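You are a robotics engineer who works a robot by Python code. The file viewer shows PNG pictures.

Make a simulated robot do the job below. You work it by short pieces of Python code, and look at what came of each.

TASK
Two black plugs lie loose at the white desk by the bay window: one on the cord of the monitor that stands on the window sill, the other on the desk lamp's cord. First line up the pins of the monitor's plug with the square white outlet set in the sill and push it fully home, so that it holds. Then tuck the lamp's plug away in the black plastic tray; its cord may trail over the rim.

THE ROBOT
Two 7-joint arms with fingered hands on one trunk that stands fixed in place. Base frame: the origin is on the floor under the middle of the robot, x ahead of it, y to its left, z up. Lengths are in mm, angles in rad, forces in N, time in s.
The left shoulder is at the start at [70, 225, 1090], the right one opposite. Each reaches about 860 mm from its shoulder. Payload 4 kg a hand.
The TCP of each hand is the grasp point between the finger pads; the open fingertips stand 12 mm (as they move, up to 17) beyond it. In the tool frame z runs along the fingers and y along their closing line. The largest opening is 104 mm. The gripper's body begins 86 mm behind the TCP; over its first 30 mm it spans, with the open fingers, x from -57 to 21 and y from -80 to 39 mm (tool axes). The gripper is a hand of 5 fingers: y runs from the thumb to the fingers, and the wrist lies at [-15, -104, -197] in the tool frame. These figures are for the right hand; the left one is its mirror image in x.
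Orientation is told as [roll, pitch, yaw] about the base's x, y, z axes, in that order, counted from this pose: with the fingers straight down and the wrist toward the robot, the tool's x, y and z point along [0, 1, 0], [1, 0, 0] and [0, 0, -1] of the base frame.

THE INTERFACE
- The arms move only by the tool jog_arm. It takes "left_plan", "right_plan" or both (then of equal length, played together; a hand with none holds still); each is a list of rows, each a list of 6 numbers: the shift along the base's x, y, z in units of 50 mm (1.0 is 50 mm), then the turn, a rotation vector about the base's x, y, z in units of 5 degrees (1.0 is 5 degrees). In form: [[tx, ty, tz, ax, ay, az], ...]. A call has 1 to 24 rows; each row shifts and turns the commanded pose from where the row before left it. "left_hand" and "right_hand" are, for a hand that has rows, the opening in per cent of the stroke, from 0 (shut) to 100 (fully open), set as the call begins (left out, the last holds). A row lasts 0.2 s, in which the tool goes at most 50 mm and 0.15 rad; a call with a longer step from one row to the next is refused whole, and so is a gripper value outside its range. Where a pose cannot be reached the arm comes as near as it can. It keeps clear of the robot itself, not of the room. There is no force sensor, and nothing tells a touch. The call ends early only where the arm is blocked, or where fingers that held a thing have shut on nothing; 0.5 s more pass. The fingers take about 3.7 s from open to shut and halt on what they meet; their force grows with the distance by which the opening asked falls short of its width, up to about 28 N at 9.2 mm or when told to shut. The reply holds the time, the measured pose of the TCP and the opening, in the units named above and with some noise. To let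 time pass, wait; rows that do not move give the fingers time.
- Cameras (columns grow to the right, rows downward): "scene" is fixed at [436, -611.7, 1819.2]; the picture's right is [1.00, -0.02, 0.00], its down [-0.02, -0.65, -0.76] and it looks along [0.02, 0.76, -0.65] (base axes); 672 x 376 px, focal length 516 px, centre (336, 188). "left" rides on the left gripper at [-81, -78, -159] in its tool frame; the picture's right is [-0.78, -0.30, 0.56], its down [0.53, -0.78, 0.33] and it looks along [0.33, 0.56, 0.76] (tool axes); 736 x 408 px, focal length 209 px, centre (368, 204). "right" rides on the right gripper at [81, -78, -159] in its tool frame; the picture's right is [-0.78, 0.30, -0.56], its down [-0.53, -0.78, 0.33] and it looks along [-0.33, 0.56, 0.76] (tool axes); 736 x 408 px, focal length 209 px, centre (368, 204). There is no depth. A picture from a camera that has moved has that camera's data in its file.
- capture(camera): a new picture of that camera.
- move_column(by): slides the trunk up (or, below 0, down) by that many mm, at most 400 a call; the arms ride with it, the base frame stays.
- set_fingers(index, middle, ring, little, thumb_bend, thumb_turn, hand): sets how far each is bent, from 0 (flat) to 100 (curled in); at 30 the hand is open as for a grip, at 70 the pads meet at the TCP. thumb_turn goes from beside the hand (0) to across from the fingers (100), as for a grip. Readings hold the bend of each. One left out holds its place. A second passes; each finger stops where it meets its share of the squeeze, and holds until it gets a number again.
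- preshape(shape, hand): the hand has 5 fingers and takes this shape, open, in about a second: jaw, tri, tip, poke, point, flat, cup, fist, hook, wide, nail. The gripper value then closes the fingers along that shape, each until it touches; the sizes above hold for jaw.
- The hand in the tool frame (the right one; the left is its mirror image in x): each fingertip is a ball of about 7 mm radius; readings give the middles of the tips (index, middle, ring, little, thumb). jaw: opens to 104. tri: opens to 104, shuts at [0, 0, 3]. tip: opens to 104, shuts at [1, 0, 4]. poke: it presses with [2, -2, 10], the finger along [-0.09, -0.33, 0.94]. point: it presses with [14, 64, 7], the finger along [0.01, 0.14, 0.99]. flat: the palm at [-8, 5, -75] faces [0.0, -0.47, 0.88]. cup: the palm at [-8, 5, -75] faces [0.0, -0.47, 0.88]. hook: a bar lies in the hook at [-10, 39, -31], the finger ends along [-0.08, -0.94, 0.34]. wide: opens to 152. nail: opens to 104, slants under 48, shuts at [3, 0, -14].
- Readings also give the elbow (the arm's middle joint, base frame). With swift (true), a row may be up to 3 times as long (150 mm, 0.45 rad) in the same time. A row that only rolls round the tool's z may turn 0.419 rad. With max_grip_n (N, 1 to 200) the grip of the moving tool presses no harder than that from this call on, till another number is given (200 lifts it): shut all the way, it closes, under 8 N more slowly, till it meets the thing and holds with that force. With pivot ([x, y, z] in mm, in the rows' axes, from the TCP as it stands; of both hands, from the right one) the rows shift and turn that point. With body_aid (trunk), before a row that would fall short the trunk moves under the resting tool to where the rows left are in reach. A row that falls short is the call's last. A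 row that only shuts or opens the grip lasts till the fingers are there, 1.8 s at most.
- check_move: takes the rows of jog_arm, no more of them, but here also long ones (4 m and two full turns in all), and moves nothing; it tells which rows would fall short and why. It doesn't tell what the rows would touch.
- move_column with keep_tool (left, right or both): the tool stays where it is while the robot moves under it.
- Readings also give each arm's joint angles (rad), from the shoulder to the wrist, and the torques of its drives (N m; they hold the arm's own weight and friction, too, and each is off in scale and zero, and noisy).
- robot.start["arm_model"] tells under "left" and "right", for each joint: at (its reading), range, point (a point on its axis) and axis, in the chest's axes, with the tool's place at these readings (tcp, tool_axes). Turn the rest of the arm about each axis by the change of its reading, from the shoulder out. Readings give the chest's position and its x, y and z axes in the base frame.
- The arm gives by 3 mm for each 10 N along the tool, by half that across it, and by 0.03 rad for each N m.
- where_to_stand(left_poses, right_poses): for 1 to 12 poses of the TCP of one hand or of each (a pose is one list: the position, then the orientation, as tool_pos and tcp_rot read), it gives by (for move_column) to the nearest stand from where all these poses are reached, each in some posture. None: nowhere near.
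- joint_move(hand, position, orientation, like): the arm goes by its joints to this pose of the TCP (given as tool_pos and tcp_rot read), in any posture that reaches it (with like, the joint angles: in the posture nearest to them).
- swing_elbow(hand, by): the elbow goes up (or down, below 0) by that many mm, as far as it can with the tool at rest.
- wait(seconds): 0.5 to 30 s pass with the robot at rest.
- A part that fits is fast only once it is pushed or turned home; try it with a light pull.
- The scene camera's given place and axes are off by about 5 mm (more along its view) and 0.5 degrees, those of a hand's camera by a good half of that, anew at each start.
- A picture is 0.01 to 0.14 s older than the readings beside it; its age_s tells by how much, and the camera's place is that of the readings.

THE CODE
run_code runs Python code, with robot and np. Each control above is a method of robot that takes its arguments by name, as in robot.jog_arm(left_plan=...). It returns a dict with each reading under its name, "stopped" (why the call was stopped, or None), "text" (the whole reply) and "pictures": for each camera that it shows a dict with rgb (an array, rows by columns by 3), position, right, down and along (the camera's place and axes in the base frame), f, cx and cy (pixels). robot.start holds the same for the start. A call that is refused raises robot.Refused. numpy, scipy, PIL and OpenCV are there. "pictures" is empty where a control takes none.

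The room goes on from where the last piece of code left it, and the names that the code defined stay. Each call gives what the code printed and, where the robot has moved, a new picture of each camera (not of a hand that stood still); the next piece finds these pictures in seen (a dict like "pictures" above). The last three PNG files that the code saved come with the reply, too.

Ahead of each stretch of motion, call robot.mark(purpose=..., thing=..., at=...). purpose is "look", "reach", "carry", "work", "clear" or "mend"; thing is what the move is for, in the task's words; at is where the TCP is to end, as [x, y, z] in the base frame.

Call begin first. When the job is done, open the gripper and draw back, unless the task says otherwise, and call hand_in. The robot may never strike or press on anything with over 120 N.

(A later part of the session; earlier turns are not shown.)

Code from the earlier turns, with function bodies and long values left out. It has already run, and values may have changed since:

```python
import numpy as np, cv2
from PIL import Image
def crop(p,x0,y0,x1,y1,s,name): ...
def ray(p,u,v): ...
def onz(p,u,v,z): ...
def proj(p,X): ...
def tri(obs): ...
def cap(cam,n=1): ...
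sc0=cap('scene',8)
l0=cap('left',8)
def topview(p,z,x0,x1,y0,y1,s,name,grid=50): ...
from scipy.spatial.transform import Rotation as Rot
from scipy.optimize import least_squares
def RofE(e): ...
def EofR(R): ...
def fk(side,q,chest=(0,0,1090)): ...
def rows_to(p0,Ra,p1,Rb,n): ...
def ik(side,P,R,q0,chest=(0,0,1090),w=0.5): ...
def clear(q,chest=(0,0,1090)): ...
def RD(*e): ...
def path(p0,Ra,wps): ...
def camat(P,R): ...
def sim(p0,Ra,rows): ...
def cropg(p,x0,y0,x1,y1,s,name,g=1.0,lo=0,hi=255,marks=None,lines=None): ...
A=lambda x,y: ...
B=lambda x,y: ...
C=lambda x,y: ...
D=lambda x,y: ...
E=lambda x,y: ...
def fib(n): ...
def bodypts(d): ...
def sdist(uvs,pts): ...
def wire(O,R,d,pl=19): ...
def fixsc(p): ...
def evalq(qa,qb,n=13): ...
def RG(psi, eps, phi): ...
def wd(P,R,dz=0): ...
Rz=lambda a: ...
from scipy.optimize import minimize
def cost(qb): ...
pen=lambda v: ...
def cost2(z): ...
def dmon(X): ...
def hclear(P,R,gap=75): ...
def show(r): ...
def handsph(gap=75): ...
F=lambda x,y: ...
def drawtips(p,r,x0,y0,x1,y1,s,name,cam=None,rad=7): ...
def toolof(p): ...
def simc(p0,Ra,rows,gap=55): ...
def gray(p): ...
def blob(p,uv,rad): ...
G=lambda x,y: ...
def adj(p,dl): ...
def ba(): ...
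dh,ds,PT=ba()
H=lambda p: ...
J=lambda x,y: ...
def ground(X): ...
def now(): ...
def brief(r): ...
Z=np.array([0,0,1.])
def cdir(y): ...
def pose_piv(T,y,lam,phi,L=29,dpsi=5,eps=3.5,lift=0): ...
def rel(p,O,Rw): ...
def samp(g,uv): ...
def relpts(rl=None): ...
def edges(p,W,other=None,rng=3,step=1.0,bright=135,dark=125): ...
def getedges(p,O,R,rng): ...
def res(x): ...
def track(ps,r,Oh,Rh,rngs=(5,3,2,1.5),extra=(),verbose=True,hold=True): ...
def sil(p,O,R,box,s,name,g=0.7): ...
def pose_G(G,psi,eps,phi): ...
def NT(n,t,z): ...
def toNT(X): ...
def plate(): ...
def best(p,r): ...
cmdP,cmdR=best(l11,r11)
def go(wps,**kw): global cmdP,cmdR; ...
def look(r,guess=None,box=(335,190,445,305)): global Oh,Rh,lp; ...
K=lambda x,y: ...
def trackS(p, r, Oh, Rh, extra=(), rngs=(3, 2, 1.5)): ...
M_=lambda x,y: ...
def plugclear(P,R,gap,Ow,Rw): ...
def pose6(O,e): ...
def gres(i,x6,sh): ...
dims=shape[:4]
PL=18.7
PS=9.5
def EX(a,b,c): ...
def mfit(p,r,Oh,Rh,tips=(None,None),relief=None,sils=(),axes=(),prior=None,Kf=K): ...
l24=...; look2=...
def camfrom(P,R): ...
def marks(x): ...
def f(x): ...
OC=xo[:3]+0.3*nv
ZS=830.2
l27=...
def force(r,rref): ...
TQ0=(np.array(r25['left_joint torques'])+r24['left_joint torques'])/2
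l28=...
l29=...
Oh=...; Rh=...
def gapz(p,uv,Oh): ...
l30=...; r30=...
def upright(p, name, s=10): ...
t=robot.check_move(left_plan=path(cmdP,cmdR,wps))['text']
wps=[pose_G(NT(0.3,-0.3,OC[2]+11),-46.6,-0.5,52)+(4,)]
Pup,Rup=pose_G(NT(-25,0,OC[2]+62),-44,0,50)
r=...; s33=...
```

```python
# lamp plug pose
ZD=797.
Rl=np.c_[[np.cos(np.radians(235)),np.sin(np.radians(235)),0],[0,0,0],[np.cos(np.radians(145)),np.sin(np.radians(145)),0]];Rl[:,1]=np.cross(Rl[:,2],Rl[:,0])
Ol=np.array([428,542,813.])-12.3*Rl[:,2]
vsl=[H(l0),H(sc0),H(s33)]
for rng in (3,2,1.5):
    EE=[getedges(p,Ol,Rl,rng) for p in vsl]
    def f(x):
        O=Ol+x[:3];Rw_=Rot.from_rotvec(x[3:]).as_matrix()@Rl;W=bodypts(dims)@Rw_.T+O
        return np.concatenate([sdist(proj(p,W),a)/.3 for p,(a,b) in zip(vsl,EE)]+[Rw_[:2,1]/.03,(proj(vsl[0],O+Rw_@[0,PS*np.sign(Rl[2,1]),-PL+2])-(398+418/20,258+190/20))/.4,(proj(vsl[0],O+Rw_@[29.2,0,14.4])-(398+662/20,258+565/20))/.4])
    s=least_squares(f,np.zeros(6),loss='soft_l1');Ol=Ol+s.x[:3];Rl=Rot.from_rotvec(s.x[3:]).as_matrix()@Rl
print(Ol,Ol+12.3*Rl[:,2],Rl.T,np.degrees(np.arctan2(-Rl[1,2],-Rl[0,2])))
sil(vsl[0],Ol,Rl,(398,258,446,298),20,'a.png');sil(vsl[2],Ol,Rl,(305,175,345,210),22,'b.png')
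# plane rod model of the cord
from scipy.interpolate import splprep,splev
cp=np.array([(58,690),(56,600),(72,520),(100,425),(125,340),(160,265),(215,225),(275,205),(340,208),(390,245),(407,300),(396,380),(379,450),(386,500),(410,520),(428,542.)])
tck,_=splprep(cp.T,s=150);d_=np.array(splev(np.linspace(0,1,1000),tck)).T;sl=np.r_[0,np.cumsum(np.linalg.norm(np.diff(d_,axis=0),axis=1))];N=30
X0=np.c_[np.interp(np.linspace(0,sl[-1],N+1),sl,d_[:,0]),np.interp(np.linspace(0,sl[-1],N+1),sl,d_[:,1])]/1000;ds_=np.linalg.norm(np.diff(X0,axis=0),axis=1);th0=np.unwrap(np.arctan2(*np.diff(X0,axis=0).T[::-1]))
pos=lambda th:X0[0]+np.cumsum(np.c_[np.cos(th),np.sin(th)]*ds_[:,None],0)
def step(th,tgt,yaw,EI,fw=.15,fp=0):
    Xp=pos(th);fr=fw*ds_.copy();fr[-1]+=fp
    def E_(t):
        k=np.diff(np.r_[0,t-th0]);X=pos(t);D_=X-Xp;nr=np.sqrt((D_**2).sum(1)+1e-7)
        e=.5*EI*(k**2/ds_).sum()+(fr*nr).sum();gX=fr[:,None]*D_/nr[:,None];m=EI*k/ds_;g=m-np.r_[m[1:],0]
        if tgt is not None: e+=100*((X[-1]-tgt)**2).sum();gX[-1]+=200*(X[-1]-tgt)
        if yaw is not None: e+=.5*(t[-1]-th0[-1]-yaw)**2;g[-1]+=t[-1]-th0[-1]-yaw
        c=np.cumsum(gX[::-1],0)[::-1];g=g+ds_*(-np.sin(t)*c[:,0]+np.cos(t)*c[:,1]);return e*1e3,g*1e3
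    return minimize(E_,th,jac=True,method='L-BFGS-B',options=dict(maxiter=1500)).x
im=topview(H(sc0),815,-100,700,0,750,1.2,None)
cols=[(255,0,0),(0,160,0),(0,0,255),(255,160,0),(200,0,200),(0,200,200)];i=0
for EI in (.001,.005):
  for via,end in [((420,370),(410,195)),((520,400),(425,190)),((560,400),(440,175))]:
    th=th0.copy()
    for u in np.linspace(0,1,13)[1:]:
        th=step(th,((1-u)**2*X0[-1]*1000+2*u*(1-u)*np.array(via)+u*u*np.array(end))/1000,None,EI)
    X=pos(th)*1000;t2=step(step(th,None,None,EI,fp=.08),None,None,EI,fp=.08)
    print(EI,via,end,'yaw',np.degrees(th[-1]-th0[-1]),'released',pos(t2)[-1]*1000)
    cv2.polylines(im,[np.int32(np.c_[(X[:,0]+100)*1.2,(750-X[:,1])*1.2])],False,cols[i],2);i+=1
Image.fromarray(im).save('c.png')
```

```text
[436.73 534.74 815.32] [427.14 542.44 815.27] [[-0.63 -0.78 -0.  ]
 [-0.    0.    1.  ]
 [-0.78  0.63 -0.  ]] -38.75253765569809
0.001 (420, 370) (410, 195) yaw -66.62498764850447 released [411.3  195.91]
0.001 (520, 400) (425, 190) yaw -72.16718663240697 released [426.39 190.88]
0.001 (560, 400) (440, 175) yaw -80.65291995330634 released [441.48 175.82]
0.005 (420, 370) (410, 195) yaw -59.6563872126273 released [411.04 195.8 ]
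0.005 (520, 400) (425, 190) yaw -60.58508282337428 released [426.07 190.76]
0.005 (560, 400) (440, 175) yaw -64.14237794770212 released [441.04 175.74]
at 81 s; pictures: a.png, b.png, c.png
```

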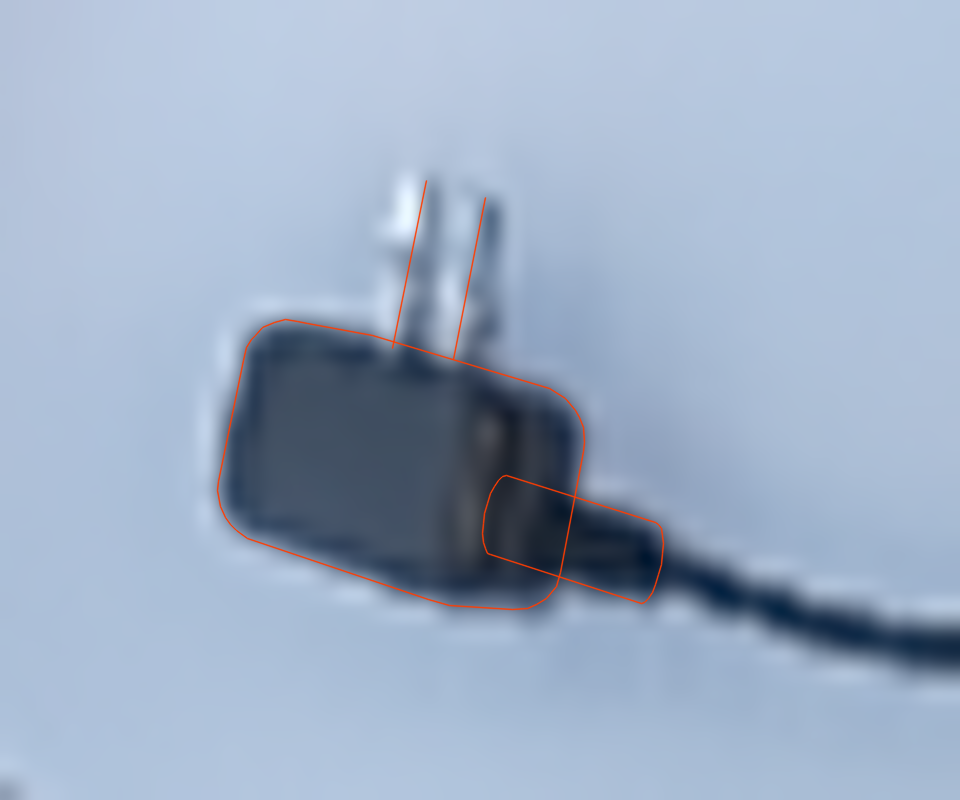

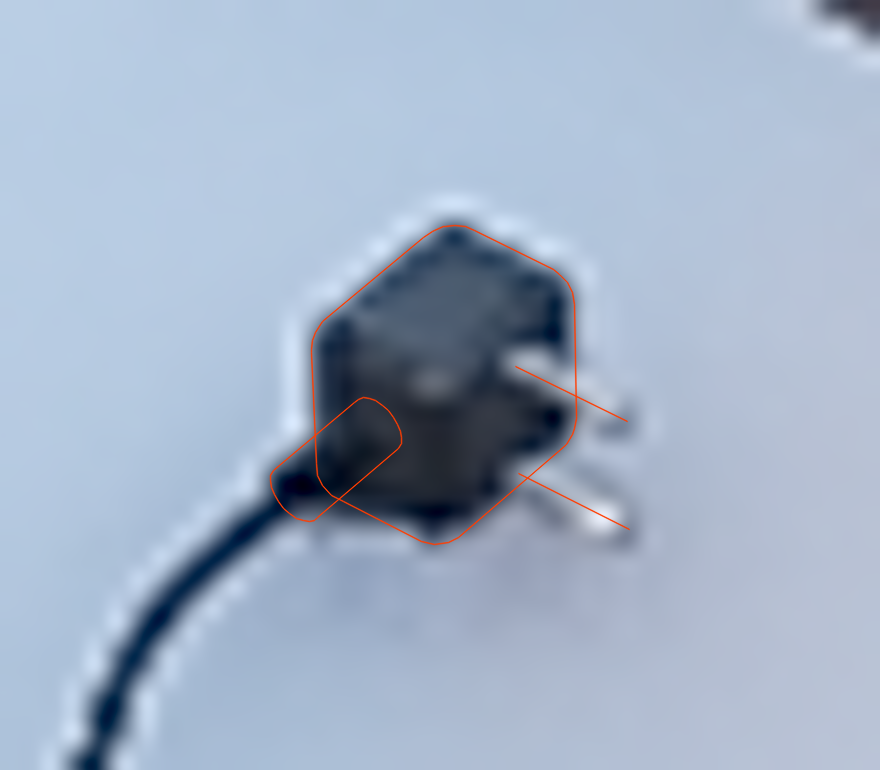

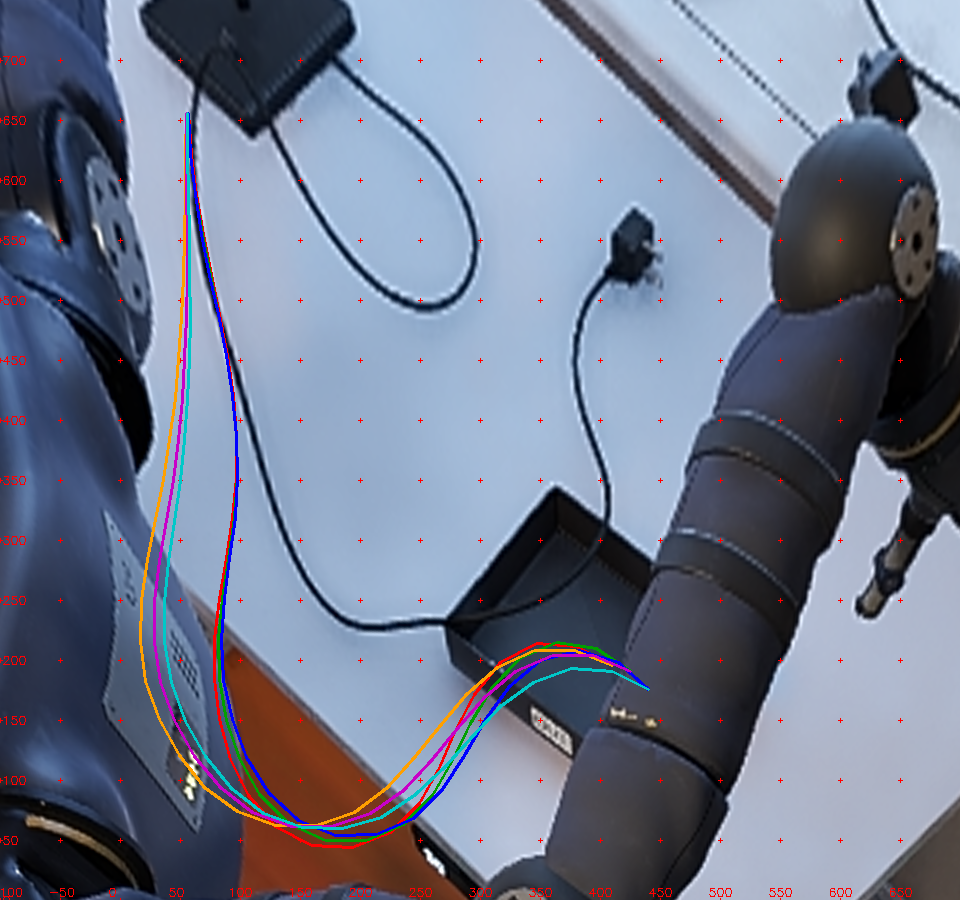

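```python
print(np.degrees(th0[-1]))
def bez(pts,u):
    pts=[np.array(p,float) for p in pts]
    while len(pts)>1: pts=[(1-u)*a+u*b for a,b in zip(pts,pts[1:])]
    return pts[0]
for nm,EI in (('a.png',.0012),('b.png',.005)):
  im=topview(H(sc0),815,-100,750,0,750,1.1,None);i=0
  for via,end,yw,pw in [([(560,450)],(440,170),-110,1),([(600,480)],(430,175),-140,1),([(560,540),(560,330)],(420,180),-150,.6),([(650,520),(620,280)],(410,185),-175,.8),([(430,620),(430,400)],(440,165),-125,.4),([(330,650),(330,400)],(450,160),-100,.4)]:
    th=th0.copy()
    for u in np.linspace(0,1,15)[1:]:
        th=step(th,bez([X0[-1]*1000]+via+[end],u)/1000,np.radians(yw)*u**pw,EI)
    X=pos(th)*1000;t2=step(step(th,None,None,EI,fp=.08),None,None,EI,fp=.08);X2=pos(t2)*1000
    print(EI,via,end,yw,'overhang',((318-X.sum(1))/1.414).max().round(),((318-X2.sum(1))/1.414).max().round(),'released',X2[-1],np.degrees(t2[-1]-th0[-1]).round())
    cv2.polylines(im,[np.int32(np.c_[(X[:,0]+100)*1.1,(750-X[:,1])*1.1])],False,cols[i],2);cv2.circle(im,(int((X2[-1,0]+100)*1.1),int((750-X2[-1,1])*1.1)),6,cols[i],-1);i+=1
  cv2.polylines(im,[np.int32([((a+100)*1.1,(750-b)*1.1) for a,b in[(361,327),(539,180),(447,65),(270,210)]])],True,(255,255,255),1)
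  Image.fromarray(im).save(nm)
```

```text
37.7330128856461
0.0012 [(560, 450)] (440, 170) -110 overhang 62.0 82.0 released [441.91 170.9 ] -80.0
0.0012 [(600, 480)] (430, 175) -140 overhang 47.0 88.0 released [432.03 175.86] -78.0
0.0012 [(560, 540), (560, 330)] (420, 180) -150 overhang 45.0 94.0 released [422.13 180.85] -76.0
0.0012 [(650, 520), (620, 280)] (410, 185) -175 overhang 30.0 100.0 released [413.12 186.1 ] -72.0
0.0012 [(430, 620), (430, 400)] (440, 165) -125 overhang 58.0 84.0 released [441.4  165.68] -84.0
0.0012 [(330, 650), (330, 400)] (450, 160) -100 overhang 73.0 79.0 released [450.87 160.55] -87.0
0.005 [(560, 450)] (440, 170) -110 overhang 75.0 95.0 released [441.12 170.47] -67.0
0.005 [(600, 480)] (430, 175) -140 overhang 62.0 100.0 released [431.23 175.26] -67.0
0.005 [(560, 540), (560, 330)] (420, 180) -150 overhang 60.0 106.0 released [421.35 180.19] -65.0
0.005 [(650, 520), (620, 280)] (410, 185) -175 overhang 48.0 111.0 released [411.79 185.12] -64.0
0.005 [(430, 620), (430, 400)] (440, 165) -125 overhang 69.0 95.0 released [440.69 165.3 ] -70.0
0.005 [(330, 650), (330, 400)] (450, 160) -100 overhang 81.0 91.0 released [449.72 160.36] -73.0
at 81 s; pictures: a.png, b.png
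```

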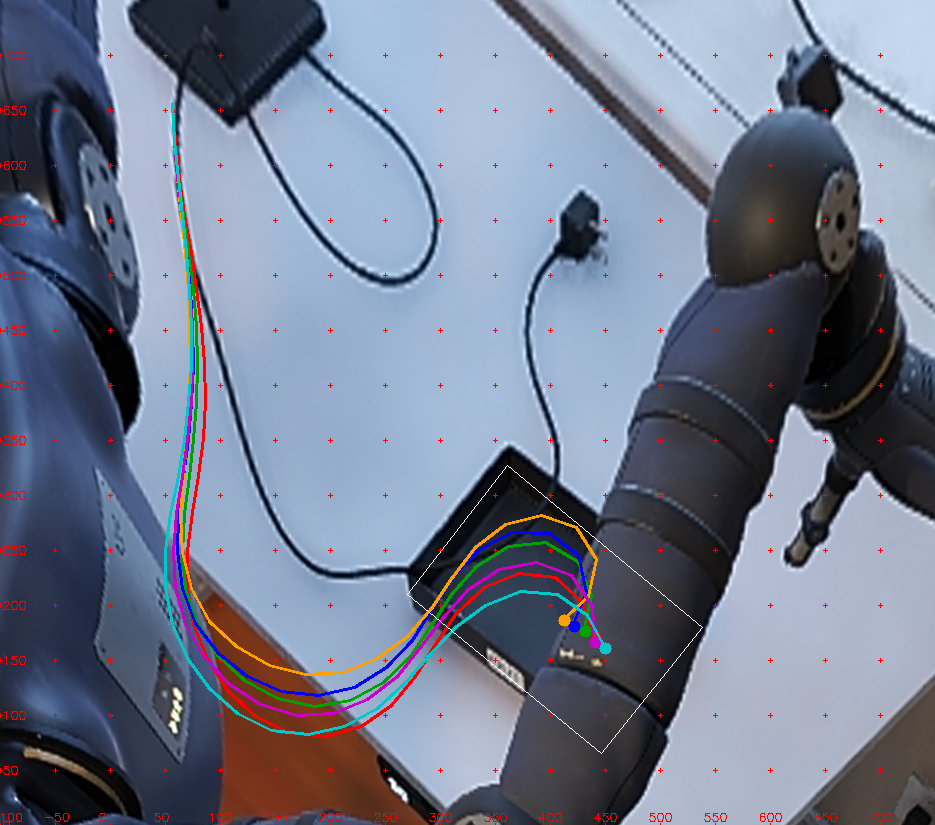

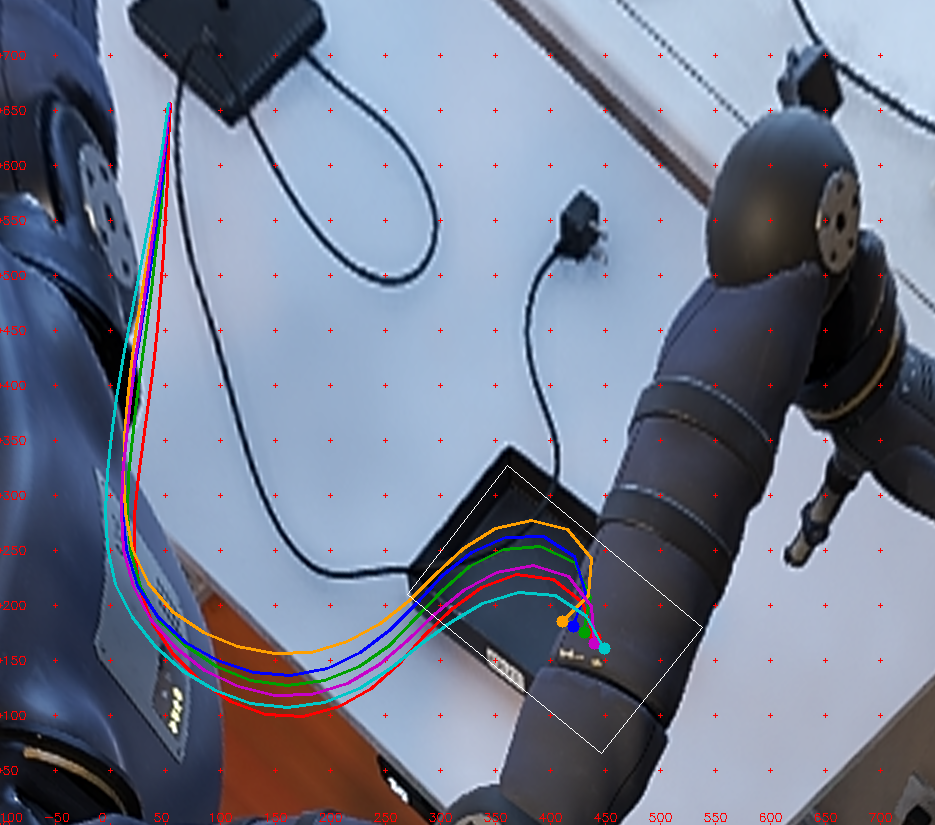

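```python
robot.mark(purpose='reach',thing="lamp's plug",at=[422,536,819])
r=robot.move_column(by=120);brief(r);print(r['right_tool_pos'])
DZ=r['chest position'][2]-1090
cmdP=cmdP+[0,0,120];print(cmdP-r['left_tool_pos'])
GT=np.array([0,-1.5,3.5]);Gl=Ol+Rl@[8,0,12.3]
wps=[pose_G((660,490,985),-42,0,44)+(4,),pose_G((530,490,930),-40,0,32)+(4,),pose_G(Gl+[5,-15,60],-39,0,22)+(4,)]
rows=path(cmdP,cmdR,wps);ck=simc(cmdP,cmdR,rows,70);print(ck.T)
q=np.array(r['left_joint angles']);p_,R_=cmdP.copy(),cmdR.copy();el=[]
for r_ in rows+path(*wps[-1][:2],[pose_G(Gl,-39,0,20)+(2,)]):
    p_=p_+np.array(r_[:3])*50;R_=Rot.from_rotvec(np.radians(np.array(r_[3:])*5)).as_matrix()@R_;q,_=ik('left',p_,R_,q,(0,0,1090+DZ));el.append(fk('left',q,(0,0,1090+DZ))[2][3])
print(np.array(el).T,q)
t=robot.check_move(left_plan=rows)['text'];print(t)
if t.startswith('every') and ck[:,0].min()>50 and np.array(el)[:,2].min()>880:
    r=go(wps,left_hand=56);brief(r)
    l34=cap('left',3);r34=r;sil(H(l34),Ol,Rl,(335,190,445,305),9,'a.png')
```

```text
None [780.1, 538.6, 1018.8] [ 49.85  -0.06 -44.  ] gap 59.9 [46.0, 93.0, 95.0, 96.0, 47.0, 100.0] [0.4, 37.3, 4.0] [0.3, -38.3, 2.7] 
 q [1.346, 0.819, -0.965, 0.789, 1.264, -0.738, -1.236] tq [22.81, 3.67, 6.25, 3.09, 0.03, 0.86, -0.06] [303.7, 456.3, 1108.4] [1.6, 0.4, 1149.3]
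[630.4, 14.8, 1145.6]
[-0.48 -1.34  3.53]
[[110.6 107.5 109.5 120.2 126.3 139.5 154.6 163.1 166.6 173.7 181.8 190.1]
 [171.5 162.7 153.9 145.1 131.4 117.6 134.9 121.1 107.4  93.7  80.   66.3]
 [592.  562.  532.  503.  481.  460.  440.  421.  413.  406.  400.  397. ]]
[[ 273.86  246.18  220.37  195.89  168.77  141.87  115.67   90.71   71.16
    53.79   38.51   24.6    33.76   43.94]
 [ 480.06  499.26  514.27  526.29  537.36  545.87  551.69  554.73  555.25
   554.19  552.07  549.45  551.65  553.56]
 [1099.29 1095.81 1096.06 1099.3  1106.78 1117.43 1130.84 1146.21 1159.77
  1172.86 1184.36 1192.58 1183.68 1172.97]] [ 0.9   1.74 -1.45  1.78  1.98 -0.33 -1.09]
every row is in reach
left fingertips at the last pose, as now bent (base frame): [[456.0, 497.0, 874.0], [418.0, 515.0, 924.0], [423.0, 526.0, 938.0], [427.0, 533.0, 948.0], [398.0, 544.0, 874.0]]
None [426.2, 518.4, 877.2] [ 21.94  -0.29 -39.02] gap 58.3 [47.0, 93.0, 95.0, 96.0, 48.0, 100.0] [0.0, 35.9, 4.3] [-0.5, -37.1, 3.6] 
 q [0.773, 1.831, -1.215, 1.913, 1.82, -0.382, -0.866] tq [5.85, 13.69, 8.91, -1.03, 0.1, 0.63, -0.11] [27.2, 548.9, 1204.8] [1.1, 0.1, 1149.2]
at 86 s; pictures: scene, right, left, a.png
```

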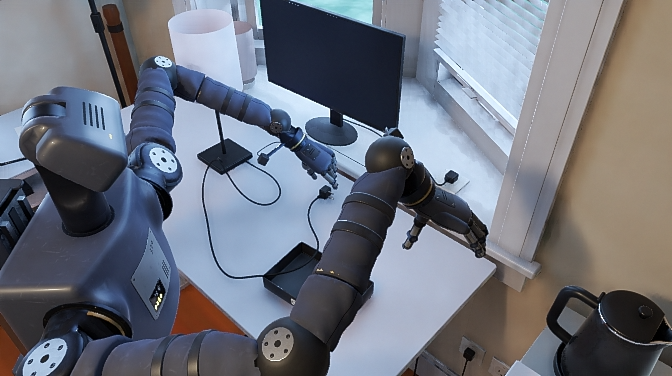

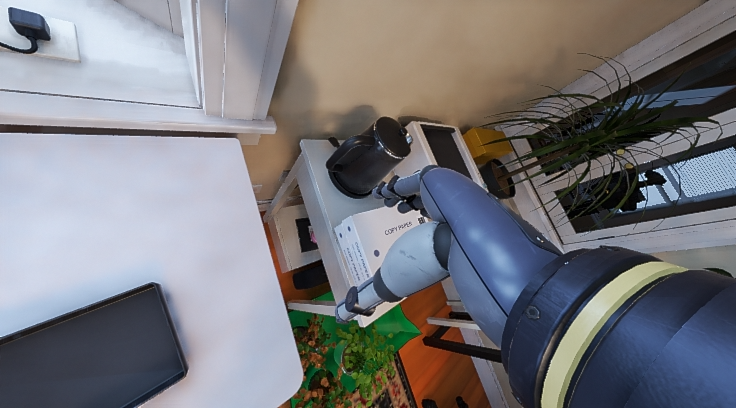

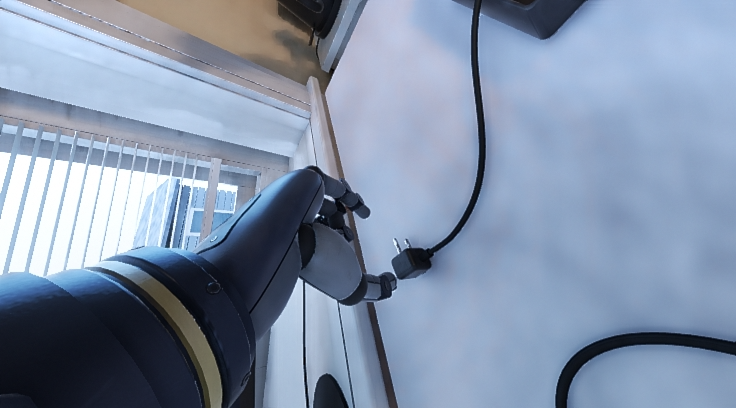

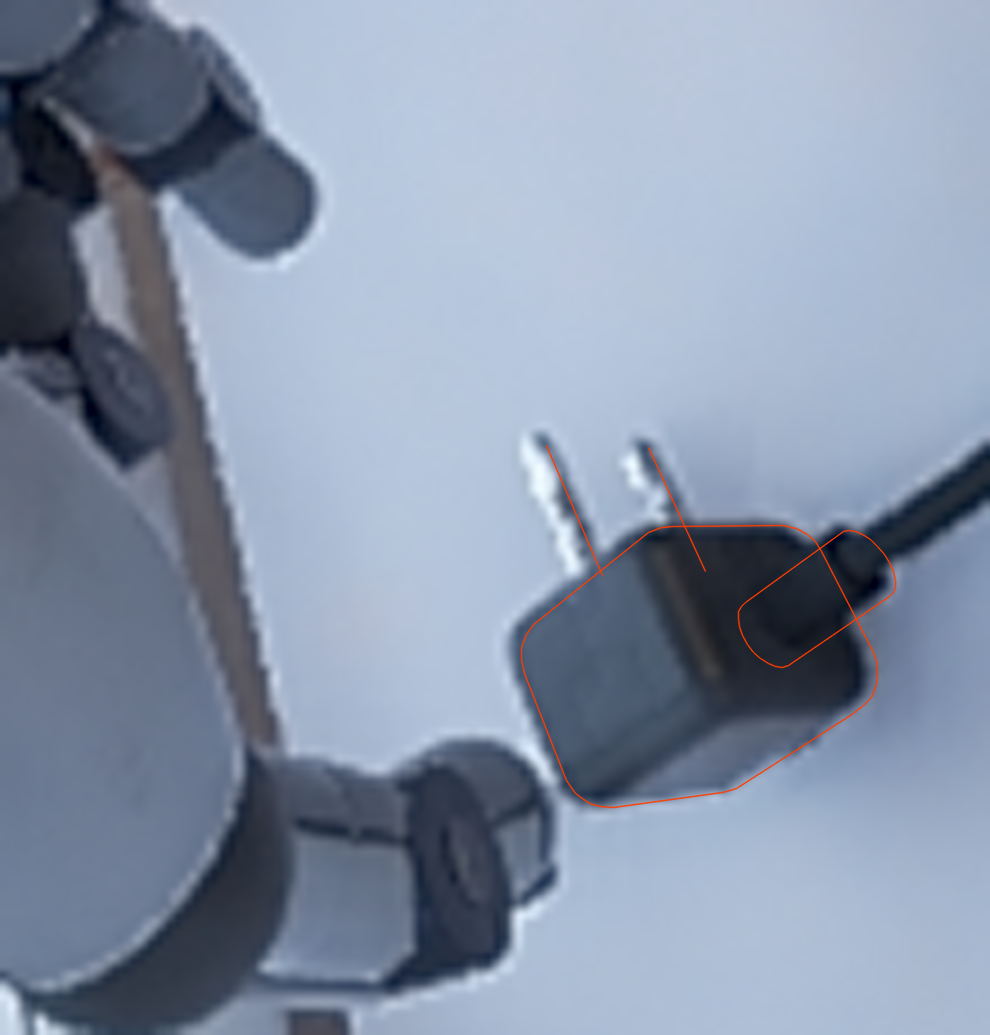

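```python
hp=H(l34);Ol0,Rl0=Ol.copy(),Rl.copy()
for rng in (3,1.5):
    a,b=getedges(hp,Ol,Rl,rng)
    def f(x):
        O=Ol+x[:3];Rw_=Rz(x[3])@Rl
        return np.r_[sdist(proj(hp,bodypts(dims)@Rw_.T+O),a)/.5,(O-Ol0)/1.5,(proj(hp,O+Rw_@[0,PS,-PL+2])-K(537,450))/.3,(proj(hp,O+Rw_@[0,-PS,-PL+2])-K(640,455))/.3]
    s=least_squares(f,np.zeros(4),loss='soft_l1');Ol=Ol+s.x[:3];Rl=Rz(s.x[3])@Rl
psi=np.degrees(np.arctan2(-Rl[1,2],-Rl[0,2]));print(Ol-Ol0,psi,len(a))
P,R=toolof(l34);dl=cmdP-P;print(dl,cmdP-r34['left_tool_pos'])
Gl=Ol+Rl@[7.5,0.5,12.3]+dl
Pq,Rq=pose_G(Gl,psi,0,22)
wps=[(Pq-28*Rq[:,2],Rq,3),(Pq,Rq,3)]
robot.mark(purpose='reach',thing="lamp's plug",at=list(Pq-dl))
r=go(wps,left_hand=48);brief(r)
l35=cap('left',3);r35=r;sil(H(l35),Ol,Rl,(335,190,445,305),9,'a.png')
P,R=best(l35,r);print([Rl.T@(P+R@r['left_fingertips'][i]-Ol) for i in(0,4)])
```

```text
[-1.09 -0.96  3.52] -38.15747739729184 50
[-0.2   1.45  1.12] [1.27 0.84 1.31]
None [420.3, 535.4, 823.2] [ 21.83  -0.23 -37.99] gap 50.0 [51.0, 93.0, 95.0, 96.0, 50.0, 100.0] [0.1, 32.2, 4.4] [0.3, -33.4, 2.9] 
 q [0.77, 1.761, -1.358, 1.819, 1.92, -0.257, -1.025] tq [5.3, 14.51, 7.93, -0.06, 0.01, 0.79, -0.03] [40.7, 551.2, 1181.6] [1.4, 0.1, 1149.2]
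[array([  6.2 ,  -0.44, -19.5 ]), array([ 6.69,  1.03, 46.1 ])]
at 87 s; pictures: scene, left, a.png
```

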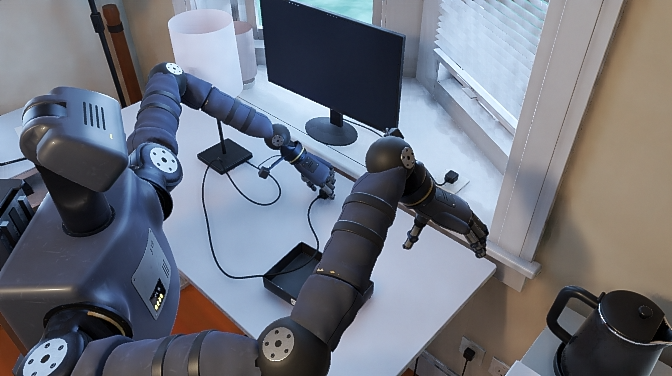

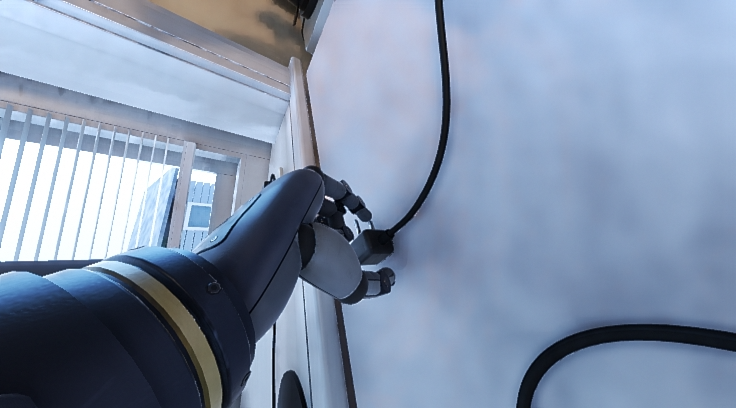

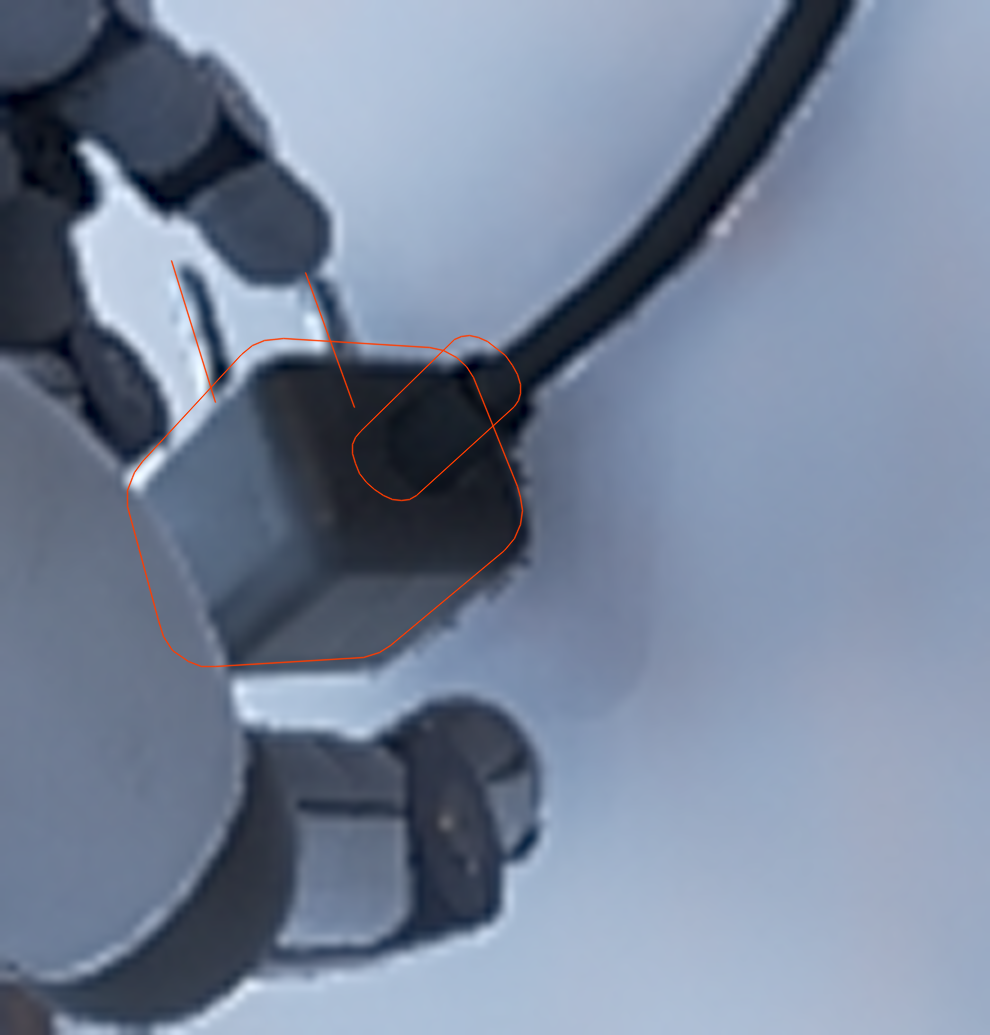

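```python
hp=H(l35);Ol1=Ol.copy()
for rng in (3,1.5):
    a,b=getedges(hp,Ol,Rl,rng)
    def f(x):
        O=Ol+x[:3];Rw_=Rz(x[3])@Rl
        return np.r_[sdist(proj(hp,bodypts(dims)@Rw_.T+O),a)/.5,(O-Ol1)/1.5,(proj(hp,O+Rw_@[0,PS,-PL+2])-K(188,283))/.3,(proj(hp,O+Rw_@[0,-PS,-PL+2])-K(320,293))/.3,(proj(hp,O+Rw_@[29.2,0,14.4])-K(497,385))/.5]
    s=least_squares(f,np.zeros(4),loss='soft_l1');Ol=Ol+s.x[:3];Rl=Rz(s.x[3])@Rl
P,R=toolof(l35);ct=np.array([Rl.T@(P+R@r35['left_fingertips'][i]-Ol) for i in(0,4)]);print(ct,Ol-Ol1)
corr=Rl@np.r_[np.array([7.3,0])-ct[0,:2],0];print(corr)
if np.linalg.norm(corr)<4:
    r=go([(cmdP+corr,cmdR,1),(cmdP+corr,cmdR,7)],left_hand=0,max_grip_n=15);brief(r)
    GT=(np.array(r['left_fingertips'][0])+r['left_fingertips'][4])/2
    l36=cap('left',3);r36=r;sil(H(l36),Ol,Rl,(335,190,445,305),9,'a.png')
```

```text
[[  5.32  -0.58 -21.67]
 [  6.26   0.87  43.92]] [-1.72  0.69 -0.67]
[-1.23 -1.54  0.58]
None [420.3, 533.7, 822.8] [ 22.    -0.23 -37.93] gap 21.1 [63.0, 96.0, 98.0, 99.0, 60.0, 100.0] [-0.2, 14.5, 4.6] [0.1, -19.5, 2.3] 
 q [0.761, 1.766, -1.353, 1.831, 1.901, -0.251, -1.002] tq [5.48, 14.23, 8.26, -0.28, 0.07, 0.72, -0.06] [45.0, 553.6, 1186.0] [1.3, 0.0, 1149.2]
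at 89 s; pictures: scene, left, a.png
```

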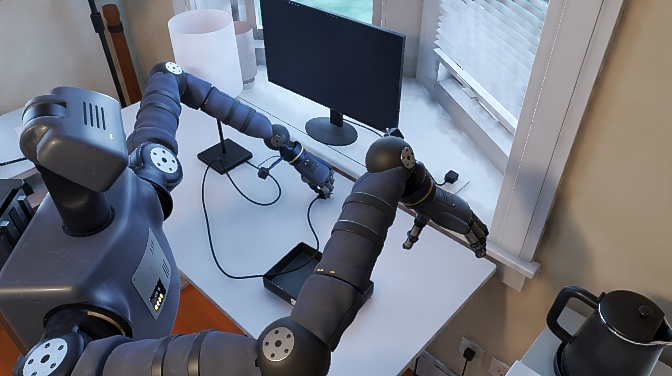

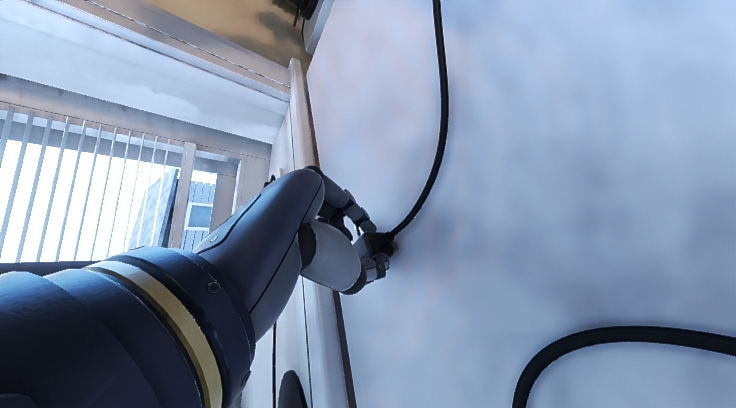

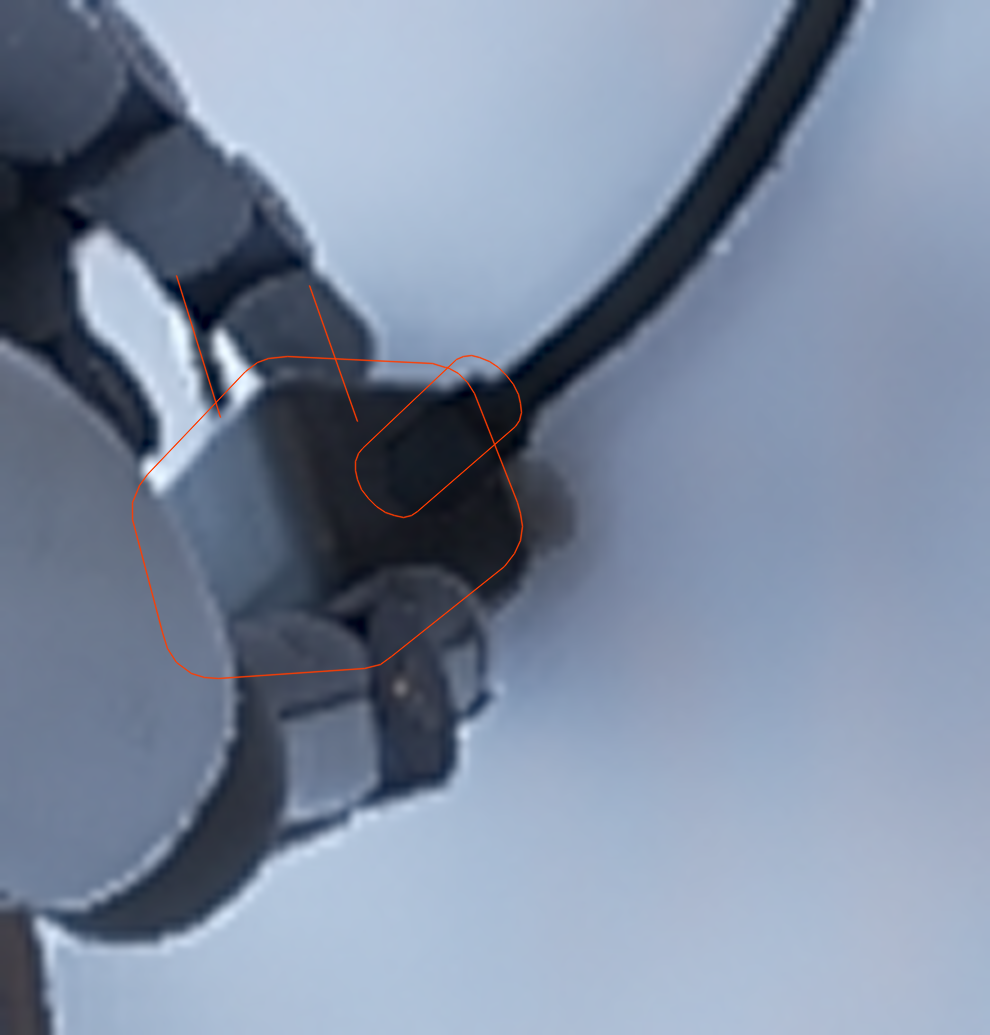

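```python
G0=cmdP+cmdR@GT;Oh,Rh=rel(l36,Ol+1.5*Rl[:,2],Rl)
wps=[pose_G(G0+[10,4,28],psi,0,22)+(2,)]
us=np.linspace(0,1,15)[1:]
for u in us:
    xy=bez([G0[:2]+[10,4],(545,500),(535,300),(452,168)],u);z=G0[2]+28+42*min(1,u*4)-15*max(0,(u-.7)/.3)
    wps.append(pose_G(np.r_[xy,z],psi-76*u,0,22-4*u)+(1,))
rows=path(cmdP,cmdR,wps);ck=simc(cmdP,cmdR,rows,25);print(ck.T[:2],np.linalg.norm(np.array(rows)[:,:3],axis=1).max())
q=np.array(r36['left_joint angles']);p_,R_=cmdP.copy(),cmdR.copy();el=[];qs=[]
for r_ in rows:
    p_=p_+np.array(r_[:3])*50;R_=Rot.from_rotvec(np.radians(np.array(r_[3:])*5)).as_matrix()@R_;q,_=ik('left',p_,R_,q,(0,0,1090+DZ));el.append(fk('left',q,(0,0,1090+DZ))[2][3]);qs.append(q)
print(np.array(el).T.round(),np.array(qs).T)
t=robot.check_move(left_plan=rows+[[0,0,-1.1,0,0,0]])['text'];print(t)
if t.startswith('every') and np.array(qs)[:,0].min()>0.3 and np.abs(qs[-1][[4,6]]).max()<2.7:
    robot.mark(purpose='carry',thing="lamp's plug",at=[452,168,825])
    r=go(wps);brief(r)
    l37=cap('left',3);r37=r;s37=cap('scene',2);P,R=toolof(l37);sil(H(l37),P+R@Oh,R@Rh,(280,150,520,350),5,'a.png',0.5);cropg(s37,140,150,420,376,4,'b.png',0.7)
```

```text
[[184.6 177.  170.9 171.4 178.9 192.6 203.2 209.2 218.8 231.7 247.6 267.1
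  289.8 315.1 342.  370. ]
 [ 26.   40.   52.   64.   76.   82.   82.   82.   82.   82.   82.   81.3
   77.7  74.1  70.6  67. ]] 0.6831973291055481
[[  40.   38.   51.   65.   79.   94.  109.  123.  137.  151.  164.  178.
   191.  205.  218.  231.]
 [ 552.  551.  554.  555.  555.  554.  553.  550.  547.  543.  538.  533.
   526.  519.  510.  501.]
 [1187. 1189. 1175. 1163. 1153. 1142. 1132. 1124. 1116. 1109. 1102. 1095.
  1088. 1081. 1074. 1067.]] [[ 0.77  0.79  0.84  0.87  0.91  0.94  0.95  0.97  0.99  1.    1.02  1.03
   1.04  1.05  1.05  1.06]
 [ 1.77  1.78  1.72  1.67  1.61  1.55  1.5   1.45  1.4   1.35  1.3   1.25
   1.2   1.15  1.1   1.05]
 [-1.31 -1.28 -1.24 -1.19 -1.15 -1.13 -1.11 -1.11 -1.1  -1.1  -1.11 -1.12
  -1.13 -1.15 -1.16 -1.18]
 [ 1.83  1.83  1.77  1.73  1.71  1.7   1.69  1.7   1.71  1.74  1.77  1.8
   1.84  1.88  1.91  1.95]
 [ 1.89  1.89  1.96  1.98  1.99  1.98  1.98  1.97  1.95  1.94  1.93  1.91
   1.89  1.87  1.86  1.84]
 [-0.31 -0.35 -0.47 -0.58 -0.68 -0.76 -0.82 -0.87 -0.91 -0.95 -0.99 -1.02
  -1.04 -1.06 -1.08 -1.1 ]
 [-0.98 -0.97 -1.09 -1.16 -1.21 -1.25 -1.29 -1.32 -1.34 -1.35 -1.36 -1.36
  -1.37 -1.37 -1.37 -1.37]]
every row is in reach
left fingertips at the last pose, as now bent (base frame): [[444.0, 152.0, 819.0], [444.0, 172.0, 874.0], [457.0, 170.0, 887.0], [465.0, 167.0, 897.0], [458.0, 184.0, 820.0]]
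None [448.6, 168.3, 879.8] [  17.93   -0.06 -114.53] gap 20.6 [63.0, 100.0, 100.0, 100.0, 61.0, 100.0] [-0.2, 15.9, 3.7] [0.2, -18.5, 2.8] 
 q [1.086, 1.058, -1.225, 1.953, 1.855, -1.086, -1.382] tq [14.2, 5.33, 8.52, 1.59, 0.45, 0.54, -0.11] [230.9, 503.7, 1074.8] [0.8, 0.1, 1149.7]
at 94 s; pictures: scene, left, a.png, b.png
```

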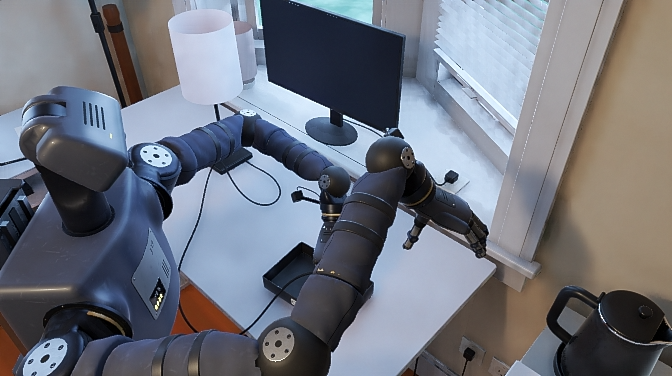

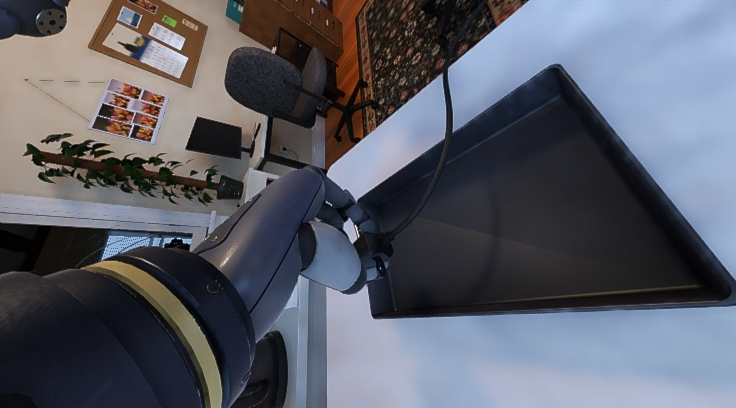

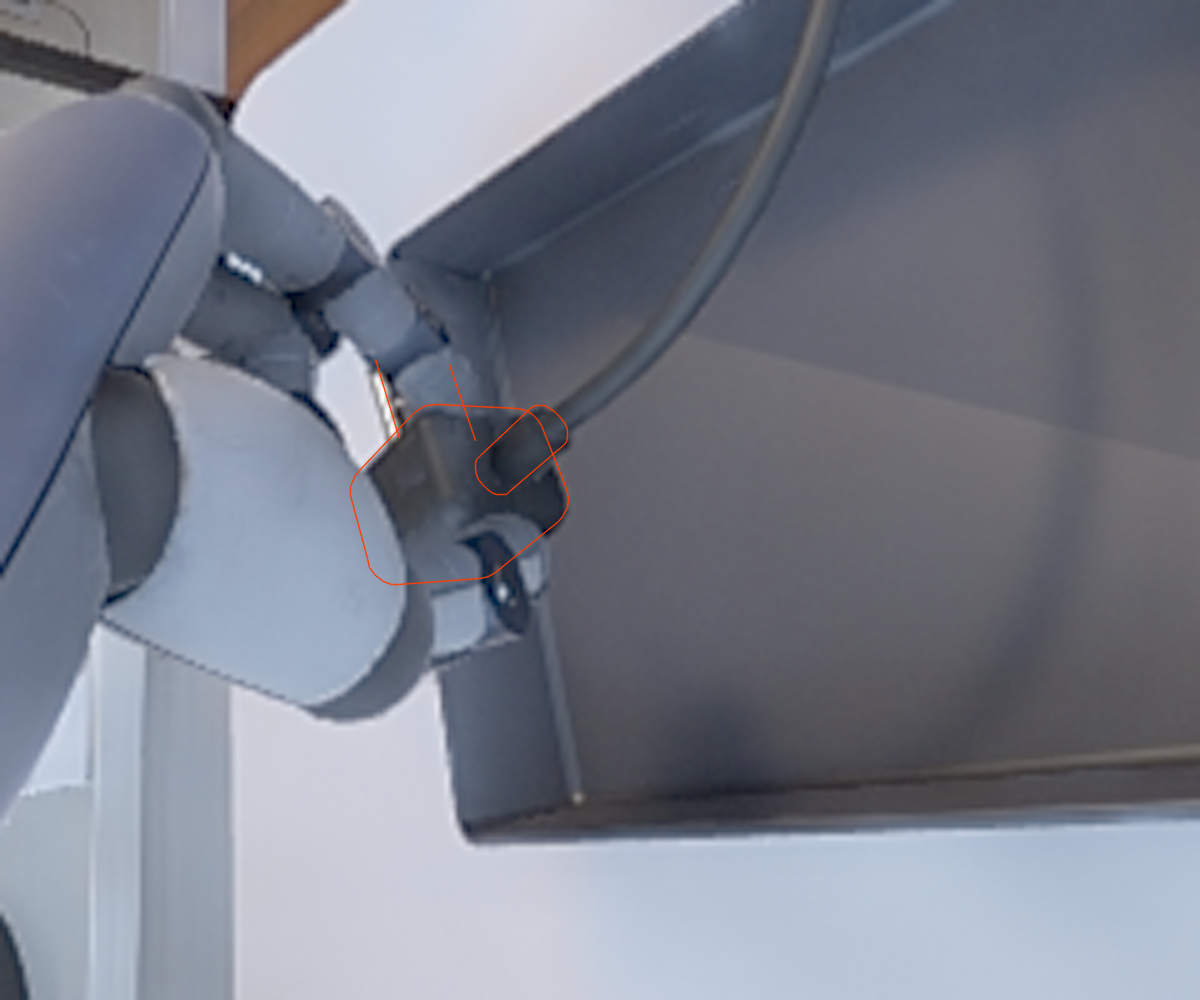

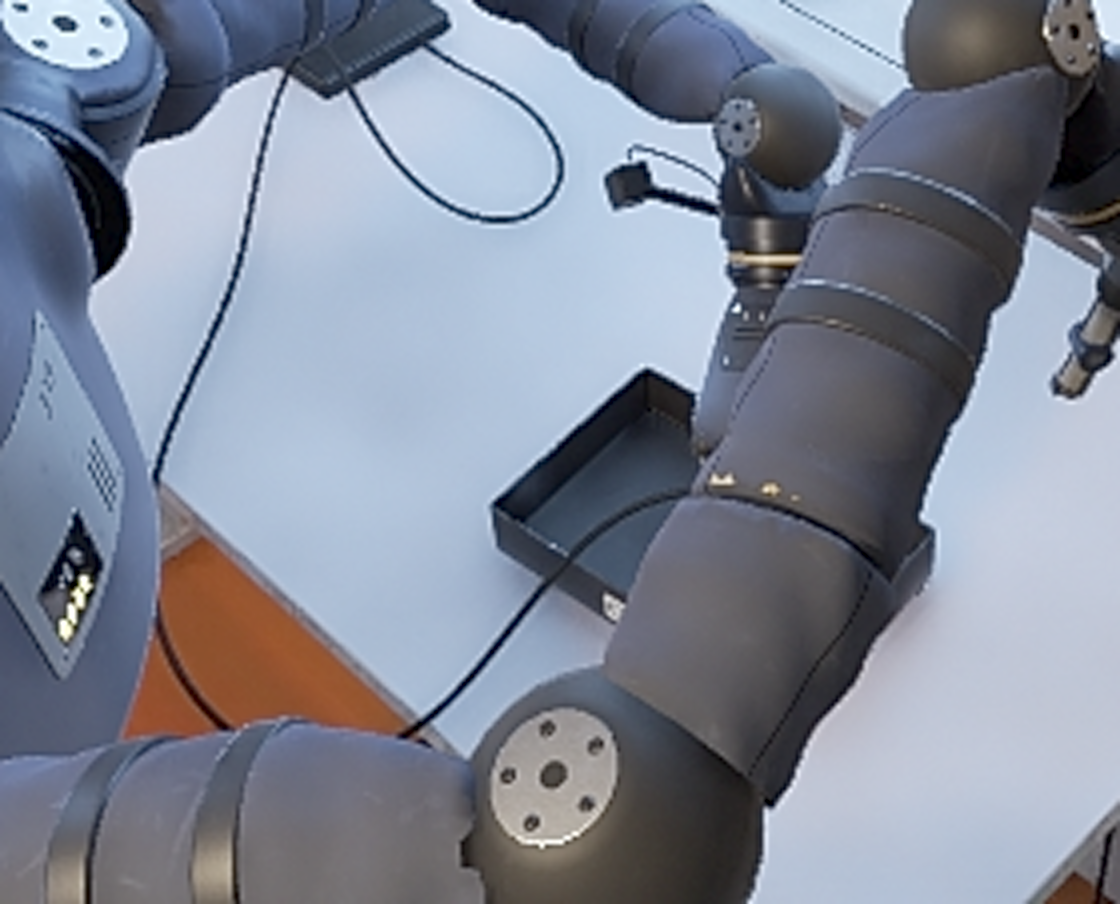

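```python
hp=H(l37);hs_=H(s37)
for a,b in [((280+390/5,150+252/5),(684,135)),((280+468/5,150+843/5),(551,144)),((557,64),(697,292))]:
    print(tri([(hp,*a),(H(l0),*b)]))
print('floor corners',onz(hp,280+487/5,150+275/5,804),onz(hp,280+578/5,150+800/5,804))
cs=np.array([[140+a/4,150+b/4] for a,b in [(690,492),(650,502),(610,523),(575,553),(535,598),(490,652),(450,698),(405,735)]]);cc=np.concatenate([np.linspace(cs[i],cs[i+1],30) for i in range(len(cs)-1)])
for uv in [(415,213),(432,189),(444,160),(449,130),(449,100),(446,75),(446,55)]:
    zs=np.arange(760,900,.5);U=np.array([proj(hs_,onz(hp,*uv,z)) for z in zs]);d=np.linalg.norm(U[:,None]-cc,axis=2).min(1);i=d.argmin();print(uv,onz(hp,*uv,zs[i]),d[i].round(1))
topview(hp,839,200,600,0,400,2.3,'a.png');cropg(l37,380,0,580,150,5,'b.png',0.5);
```

```text
(array([448.66,  61.21, 834.36]), [array([ 0.1, -0.5]), array([-0.8, -0.2])])
(array([543.71, 177.89, 834.82]), [array([-0.4, -0.7]), array([-0.5,  0.2])])
(array([271.78, 207.3 , 837.56]), [array([-2.4,  0.2]), array([-1.1,  0.6])])
floor corners [447.2   69.78 804.  ] [535.98 179.64 804.  ]
(415, 213) [404.05 190.23 874.  ] 3.8
(432, 189) [381.61 188.99 867.5 ] 0.1
(444, 160) [357.34 181.53 861.5 ] 0.2
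(449, 130) [332.52 165.78 854.  ] 0.1
(449, 100) [302.65 136.62 839.  ] 0.0
(446, 75) [271.4  102.07 823.5 ] 0.1
(446, 55) [243.32  76.74 813.  ] 0.1
at 94 s; pictures: a.png, b.png
```

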